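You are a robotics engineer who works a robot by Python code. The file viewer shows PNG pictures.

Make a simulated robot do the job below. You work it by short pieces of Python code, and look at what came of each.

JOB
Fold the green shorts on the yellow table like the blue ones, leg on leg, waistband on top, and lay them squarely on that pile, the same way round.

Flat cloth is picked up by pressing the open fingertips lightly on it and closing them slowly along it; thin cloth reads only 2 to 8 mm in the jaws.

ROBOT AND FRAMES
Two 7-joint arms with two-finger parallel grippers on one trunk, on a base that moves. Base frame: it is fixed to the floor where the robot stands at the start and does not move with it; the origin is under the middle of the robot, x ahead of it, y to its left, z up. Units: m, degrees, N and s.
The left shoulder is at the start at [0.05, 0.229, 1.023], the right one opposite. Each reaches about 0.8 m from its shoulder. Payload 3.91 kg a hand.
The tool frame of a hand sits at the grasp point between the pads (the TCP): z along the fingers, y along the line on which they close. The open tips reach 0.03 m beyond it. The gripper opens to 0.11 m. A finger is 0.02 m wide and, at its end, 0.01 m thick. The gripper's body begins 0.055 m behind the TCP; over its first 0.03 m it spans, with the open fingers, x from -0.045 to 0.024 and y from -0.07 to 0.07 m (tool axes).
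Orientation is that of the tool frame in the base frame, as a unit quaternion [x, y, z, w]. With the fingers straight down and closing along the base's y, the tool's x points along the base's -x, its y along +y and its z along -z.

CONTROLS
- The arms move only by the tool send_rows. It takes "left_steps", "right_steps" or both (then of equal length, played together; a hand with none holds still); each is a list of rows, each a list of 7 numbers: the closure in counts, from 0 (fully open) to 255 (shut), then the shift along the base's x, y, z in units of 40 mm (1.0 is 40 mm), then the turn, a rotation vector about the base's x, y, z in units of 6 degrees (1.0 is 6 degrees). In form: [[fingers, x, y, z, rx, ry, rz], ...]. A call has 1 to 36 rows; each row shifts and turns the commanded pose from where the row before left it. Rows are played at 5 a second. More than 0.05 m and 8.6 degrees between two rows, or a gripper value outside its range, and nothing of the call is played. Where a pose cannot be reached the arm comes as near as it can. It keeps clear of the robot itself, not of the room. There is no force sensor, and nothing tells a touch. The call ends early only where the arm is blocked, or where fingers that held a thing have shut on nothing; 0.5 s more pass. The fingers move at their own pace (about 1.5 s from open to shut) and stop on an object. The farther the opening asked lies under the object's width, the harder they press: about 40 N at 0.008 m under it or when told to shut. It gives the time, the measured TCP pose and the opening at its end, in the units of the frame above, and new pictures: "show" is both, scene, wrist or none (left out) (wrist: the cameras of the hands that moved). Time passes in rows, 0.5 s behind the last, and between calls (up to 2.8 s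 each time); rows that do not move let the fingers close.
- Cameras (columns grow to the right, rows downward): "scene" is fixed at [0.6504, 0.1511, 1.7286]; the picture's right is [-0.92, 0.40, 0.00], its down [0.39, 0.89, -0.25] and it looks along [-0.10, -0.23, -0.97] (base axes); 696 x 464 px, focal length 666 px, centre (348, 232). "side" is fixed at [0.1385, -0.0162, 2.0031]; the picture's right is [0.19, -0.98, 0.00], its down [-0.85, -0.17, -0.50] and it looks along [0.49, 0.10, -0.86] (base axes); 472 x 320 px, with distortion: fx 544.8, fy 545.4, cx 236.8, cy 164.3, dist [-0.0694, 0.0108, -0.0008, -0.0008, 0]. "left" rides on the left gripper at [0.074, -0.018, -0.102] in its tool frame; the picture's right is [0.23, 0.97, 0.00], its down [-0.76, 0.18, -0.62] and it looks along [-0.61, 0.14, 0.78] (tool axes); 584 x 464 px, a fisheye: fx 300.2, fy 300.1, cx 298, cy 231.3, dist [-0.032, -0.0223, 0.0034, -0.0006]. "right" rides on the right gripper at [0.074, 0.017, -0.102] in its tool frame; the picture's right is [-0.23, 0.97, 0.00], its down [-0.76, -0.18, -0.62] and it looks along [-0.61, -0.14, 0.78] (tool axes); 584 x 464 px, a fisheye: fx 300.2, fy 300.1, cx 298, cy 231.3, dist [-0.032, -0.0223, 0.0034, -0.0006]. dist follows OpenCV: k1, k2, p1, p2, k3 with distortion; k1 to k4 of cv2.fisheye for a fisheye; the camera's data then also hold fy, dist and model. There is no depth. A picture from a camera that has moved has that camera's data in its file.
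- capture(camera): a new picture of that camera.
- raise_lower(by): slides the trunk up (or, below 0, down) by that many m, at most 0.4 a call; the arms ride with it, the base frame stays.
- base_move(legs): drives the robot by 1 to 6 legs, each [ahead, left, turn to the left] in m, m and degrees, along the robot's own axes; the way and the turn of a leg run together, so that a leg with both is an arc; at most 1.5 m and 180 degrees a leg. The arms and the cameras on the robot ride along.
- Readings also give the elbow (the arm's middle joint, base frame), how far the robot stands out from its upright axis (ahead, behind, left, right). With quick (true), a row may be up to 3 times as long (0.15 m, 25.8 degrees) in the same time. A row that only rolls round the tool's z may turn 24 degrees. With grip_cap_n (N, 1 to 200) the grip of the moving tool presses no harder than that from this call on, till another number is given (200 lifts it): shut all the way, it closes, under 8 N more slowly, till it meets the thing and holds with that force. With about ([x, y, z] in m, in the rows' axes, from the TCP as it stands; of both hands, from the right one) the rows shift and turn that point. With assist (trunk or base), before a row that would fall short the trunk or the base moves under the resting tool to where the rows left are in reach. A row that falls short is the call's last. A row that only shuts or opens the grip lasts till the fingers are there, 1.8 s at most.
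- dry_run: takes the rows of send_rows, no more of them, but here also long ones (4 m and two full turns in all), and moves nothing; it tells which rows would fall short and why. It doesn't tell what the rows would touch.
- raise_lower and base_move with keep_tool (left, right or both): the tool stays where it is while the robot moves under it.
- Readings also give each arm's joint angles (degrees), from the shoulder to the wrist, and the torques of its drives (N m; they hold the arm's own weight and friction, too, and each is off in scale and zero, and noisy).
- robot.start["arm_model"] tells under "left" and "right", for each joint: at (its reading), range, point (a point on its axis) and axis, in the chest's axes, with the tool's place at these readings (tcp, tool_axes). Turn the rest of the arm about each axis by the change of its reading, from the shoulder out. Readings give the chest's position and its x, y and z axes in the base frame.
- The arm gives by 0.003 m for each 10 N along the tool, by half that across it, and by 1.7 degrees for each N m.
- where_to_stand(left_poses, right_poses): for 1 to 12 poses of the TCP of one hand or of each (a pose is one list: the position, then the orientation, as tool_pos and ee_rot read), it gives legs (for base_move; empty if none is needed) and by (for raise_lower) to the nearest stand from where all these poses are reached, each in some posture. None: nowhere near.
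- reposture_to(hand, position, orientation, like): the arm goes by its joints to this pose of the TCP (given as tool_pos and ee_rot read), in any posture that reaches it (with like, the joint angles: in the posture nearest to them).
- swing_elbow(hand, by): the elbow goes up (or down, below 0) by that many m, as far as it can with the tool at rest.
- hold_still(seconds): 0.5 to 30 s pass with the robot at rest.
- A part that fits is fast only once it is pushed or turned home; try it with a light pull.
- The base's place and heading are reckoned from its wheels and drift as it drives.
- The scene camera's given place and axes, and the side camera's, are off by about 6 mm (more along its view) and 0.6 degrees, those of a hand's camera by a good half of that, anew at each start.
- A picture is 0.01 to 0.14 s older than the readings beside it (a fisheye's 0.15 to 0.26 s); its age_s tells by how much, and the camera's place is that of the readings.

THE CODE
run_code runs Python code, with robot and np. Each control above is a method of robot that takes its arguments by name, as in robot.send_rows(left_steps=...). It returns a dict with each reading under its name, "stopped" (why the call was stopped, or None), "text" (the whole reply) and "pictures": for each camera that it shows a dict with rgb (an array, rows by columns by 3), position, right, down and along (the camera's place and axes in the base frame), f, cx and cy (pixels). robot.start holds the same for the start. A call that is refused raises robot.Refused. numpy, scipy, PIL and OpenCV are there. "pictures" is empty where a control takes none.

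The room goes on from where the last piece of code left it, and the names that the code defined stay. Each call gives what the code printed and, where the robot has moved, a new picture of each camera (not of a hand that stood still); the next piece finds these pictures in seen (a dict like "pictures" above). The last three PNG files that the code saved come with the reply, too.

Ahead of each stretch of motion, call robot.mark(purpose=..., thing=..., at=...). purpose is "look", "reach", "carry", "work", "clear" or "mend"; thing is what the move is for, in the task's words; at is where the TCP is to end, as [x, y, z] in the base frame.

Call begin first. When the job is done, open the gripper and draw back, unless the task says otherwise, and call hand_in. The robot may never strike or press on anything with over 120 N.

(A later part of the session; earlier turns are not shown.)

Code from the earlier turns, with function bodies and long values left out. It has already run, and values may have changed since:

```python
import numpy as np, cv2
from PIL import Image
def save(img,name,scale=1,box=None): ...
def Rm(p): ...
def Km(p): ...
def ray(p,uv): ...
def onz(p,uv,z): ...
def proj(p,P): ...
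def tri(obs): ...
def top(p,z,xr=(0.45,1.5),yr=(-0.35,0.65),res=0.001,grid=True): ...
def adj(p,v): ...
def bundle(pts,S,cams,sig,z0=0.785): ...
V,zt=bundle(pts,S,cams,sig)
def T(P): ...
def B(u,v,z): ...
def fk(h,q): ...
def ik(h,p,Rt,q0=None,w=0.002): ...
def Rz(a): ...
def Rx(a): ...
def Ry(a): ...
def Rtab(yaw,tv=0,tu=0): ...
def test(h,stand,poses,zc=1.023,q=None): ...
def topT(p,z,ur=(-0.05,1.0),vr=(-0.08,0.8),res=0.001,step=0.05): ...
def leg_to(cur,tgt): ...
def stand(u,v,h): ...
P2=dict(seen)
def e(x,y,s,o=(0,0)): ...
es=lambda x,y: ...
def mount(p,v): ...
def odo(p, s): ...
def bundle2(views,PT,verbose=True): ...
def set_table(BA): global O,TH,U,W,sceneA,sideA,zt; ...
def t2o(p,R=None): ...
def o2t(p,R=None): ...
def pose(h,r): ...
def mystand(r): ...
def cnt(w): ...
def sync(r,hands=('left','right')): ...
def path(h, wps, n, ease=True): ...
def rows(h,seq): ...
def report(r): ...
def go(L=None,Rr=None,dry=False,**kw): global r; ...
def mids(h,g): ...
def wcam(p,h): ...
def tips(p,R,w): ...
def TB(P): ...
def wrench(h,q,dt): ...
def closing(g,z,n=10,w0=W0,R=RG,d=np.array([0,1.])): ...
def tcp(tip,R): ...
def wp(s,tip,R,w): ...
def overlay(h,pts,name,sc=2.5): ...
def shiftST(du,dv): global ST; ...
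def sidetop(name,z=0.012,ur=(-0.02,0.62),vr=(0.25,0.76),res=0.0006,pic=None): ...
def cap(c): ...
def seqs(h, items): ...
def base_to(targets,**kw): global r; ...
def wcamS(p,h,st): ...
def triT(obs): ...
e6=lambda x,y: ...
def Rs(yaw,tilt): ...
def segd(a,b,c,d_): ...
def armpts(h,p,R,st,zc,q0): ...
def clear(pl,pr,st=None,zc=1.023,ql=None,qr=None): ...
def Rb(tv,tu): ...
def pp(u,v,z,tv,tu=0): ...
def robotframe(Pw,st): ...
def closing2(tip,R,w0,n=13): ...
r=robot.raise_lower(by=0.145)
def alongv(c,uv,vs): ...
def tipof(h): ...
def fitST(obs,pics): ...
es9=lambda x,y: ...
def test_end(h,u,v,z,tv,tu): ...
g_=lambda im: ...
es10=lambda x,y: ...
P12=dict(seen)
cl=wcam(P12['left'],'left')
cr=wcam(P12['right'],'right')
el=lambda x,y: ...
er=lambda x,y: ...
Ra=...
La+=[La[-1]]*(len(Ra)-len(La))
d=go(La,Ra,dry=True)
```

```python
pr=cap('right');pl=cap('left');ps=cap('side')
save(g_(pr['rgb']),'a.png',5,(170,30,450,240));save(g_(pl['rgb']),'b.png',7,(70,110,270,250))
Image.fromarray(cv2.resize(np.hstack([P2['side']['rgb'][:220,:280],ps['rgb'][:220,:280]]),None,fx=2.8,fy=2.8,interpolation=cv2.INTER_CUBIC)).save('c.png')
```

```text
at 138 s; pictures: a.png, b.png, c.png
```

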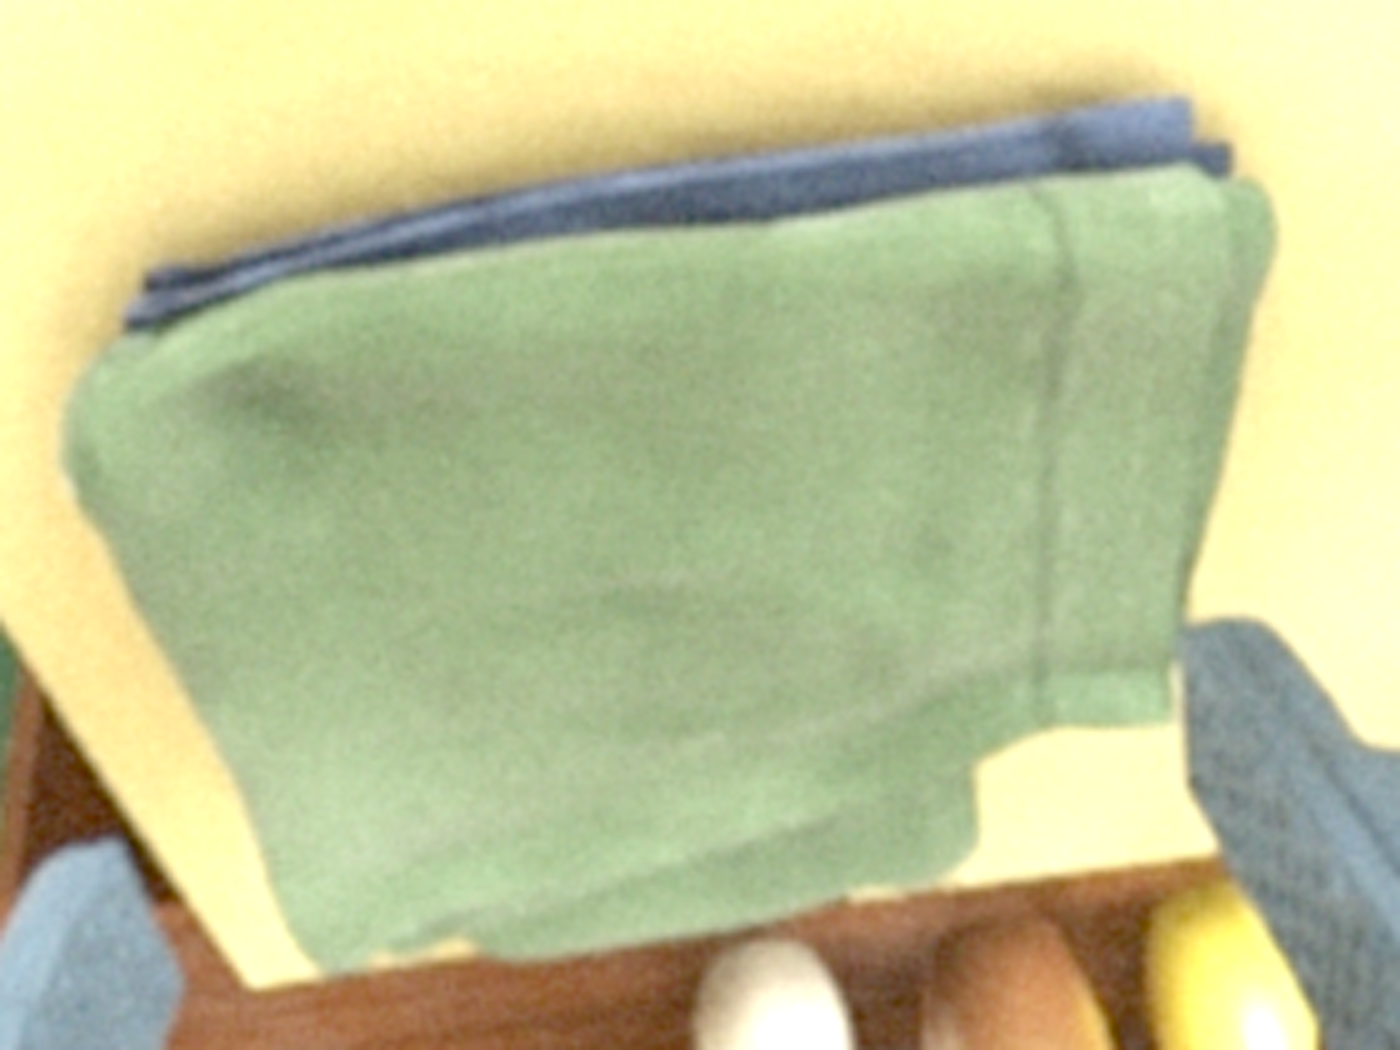

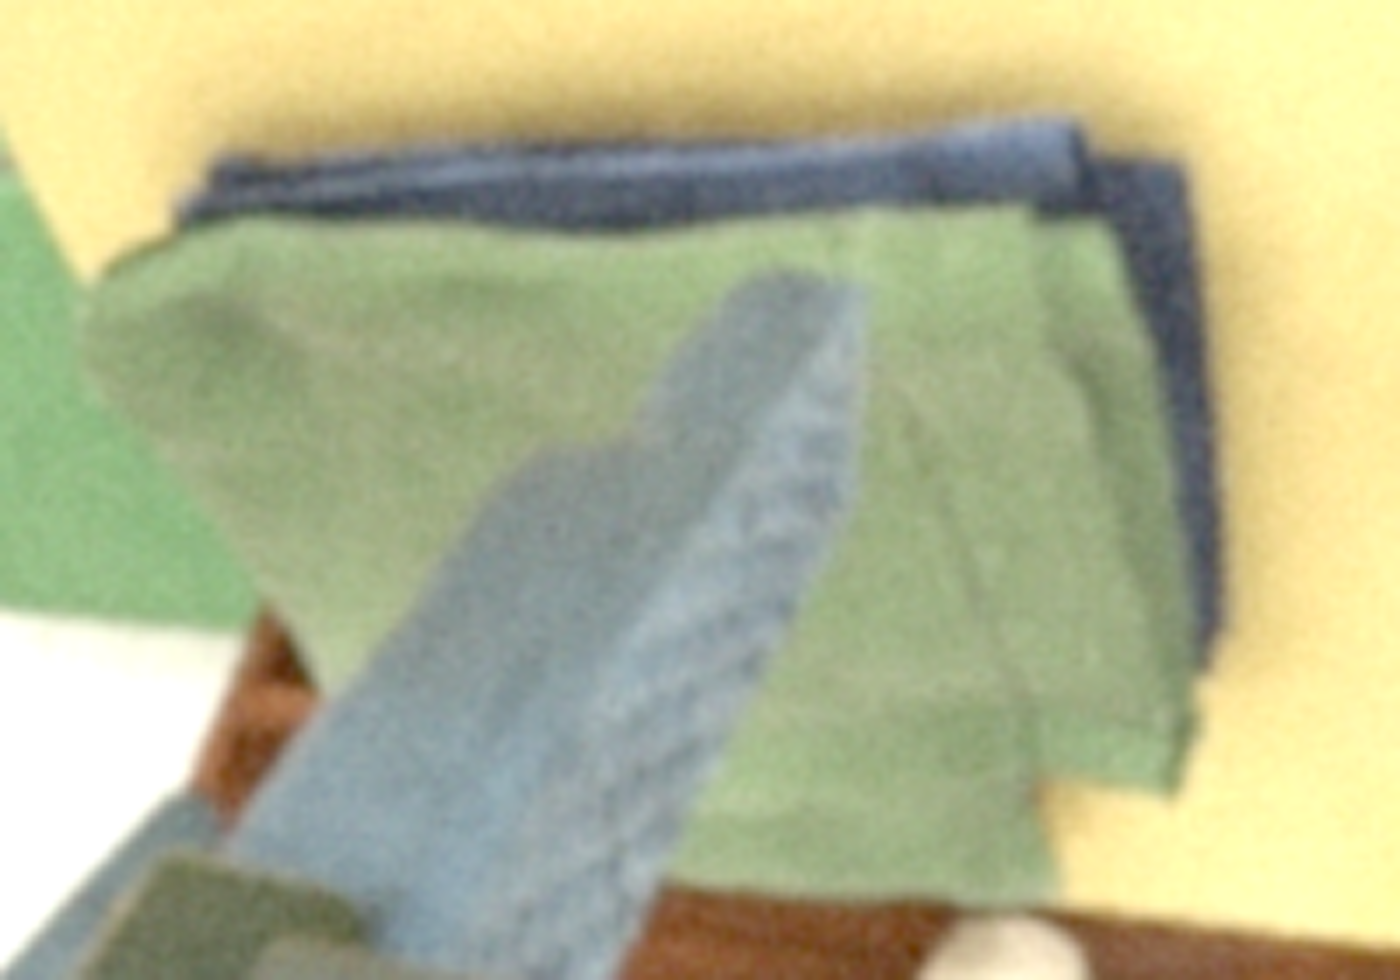

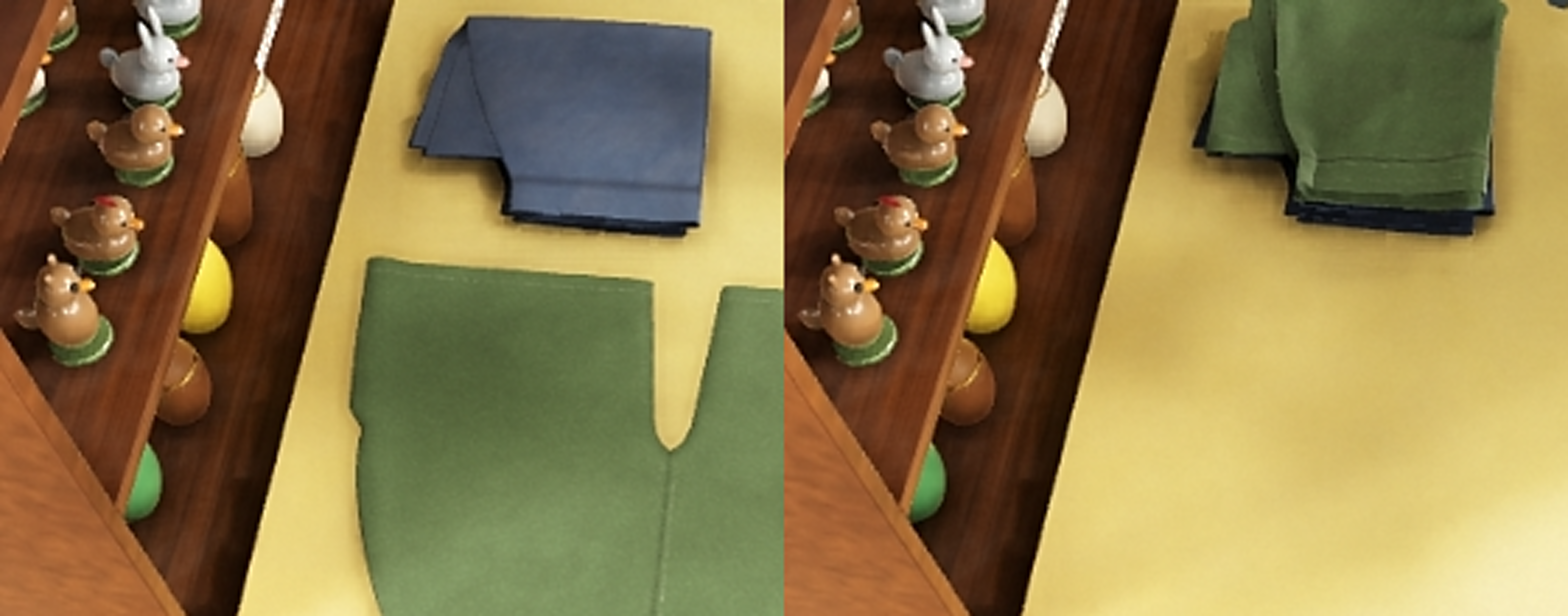

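Request:
hand_in()

```text
Handed in.
```

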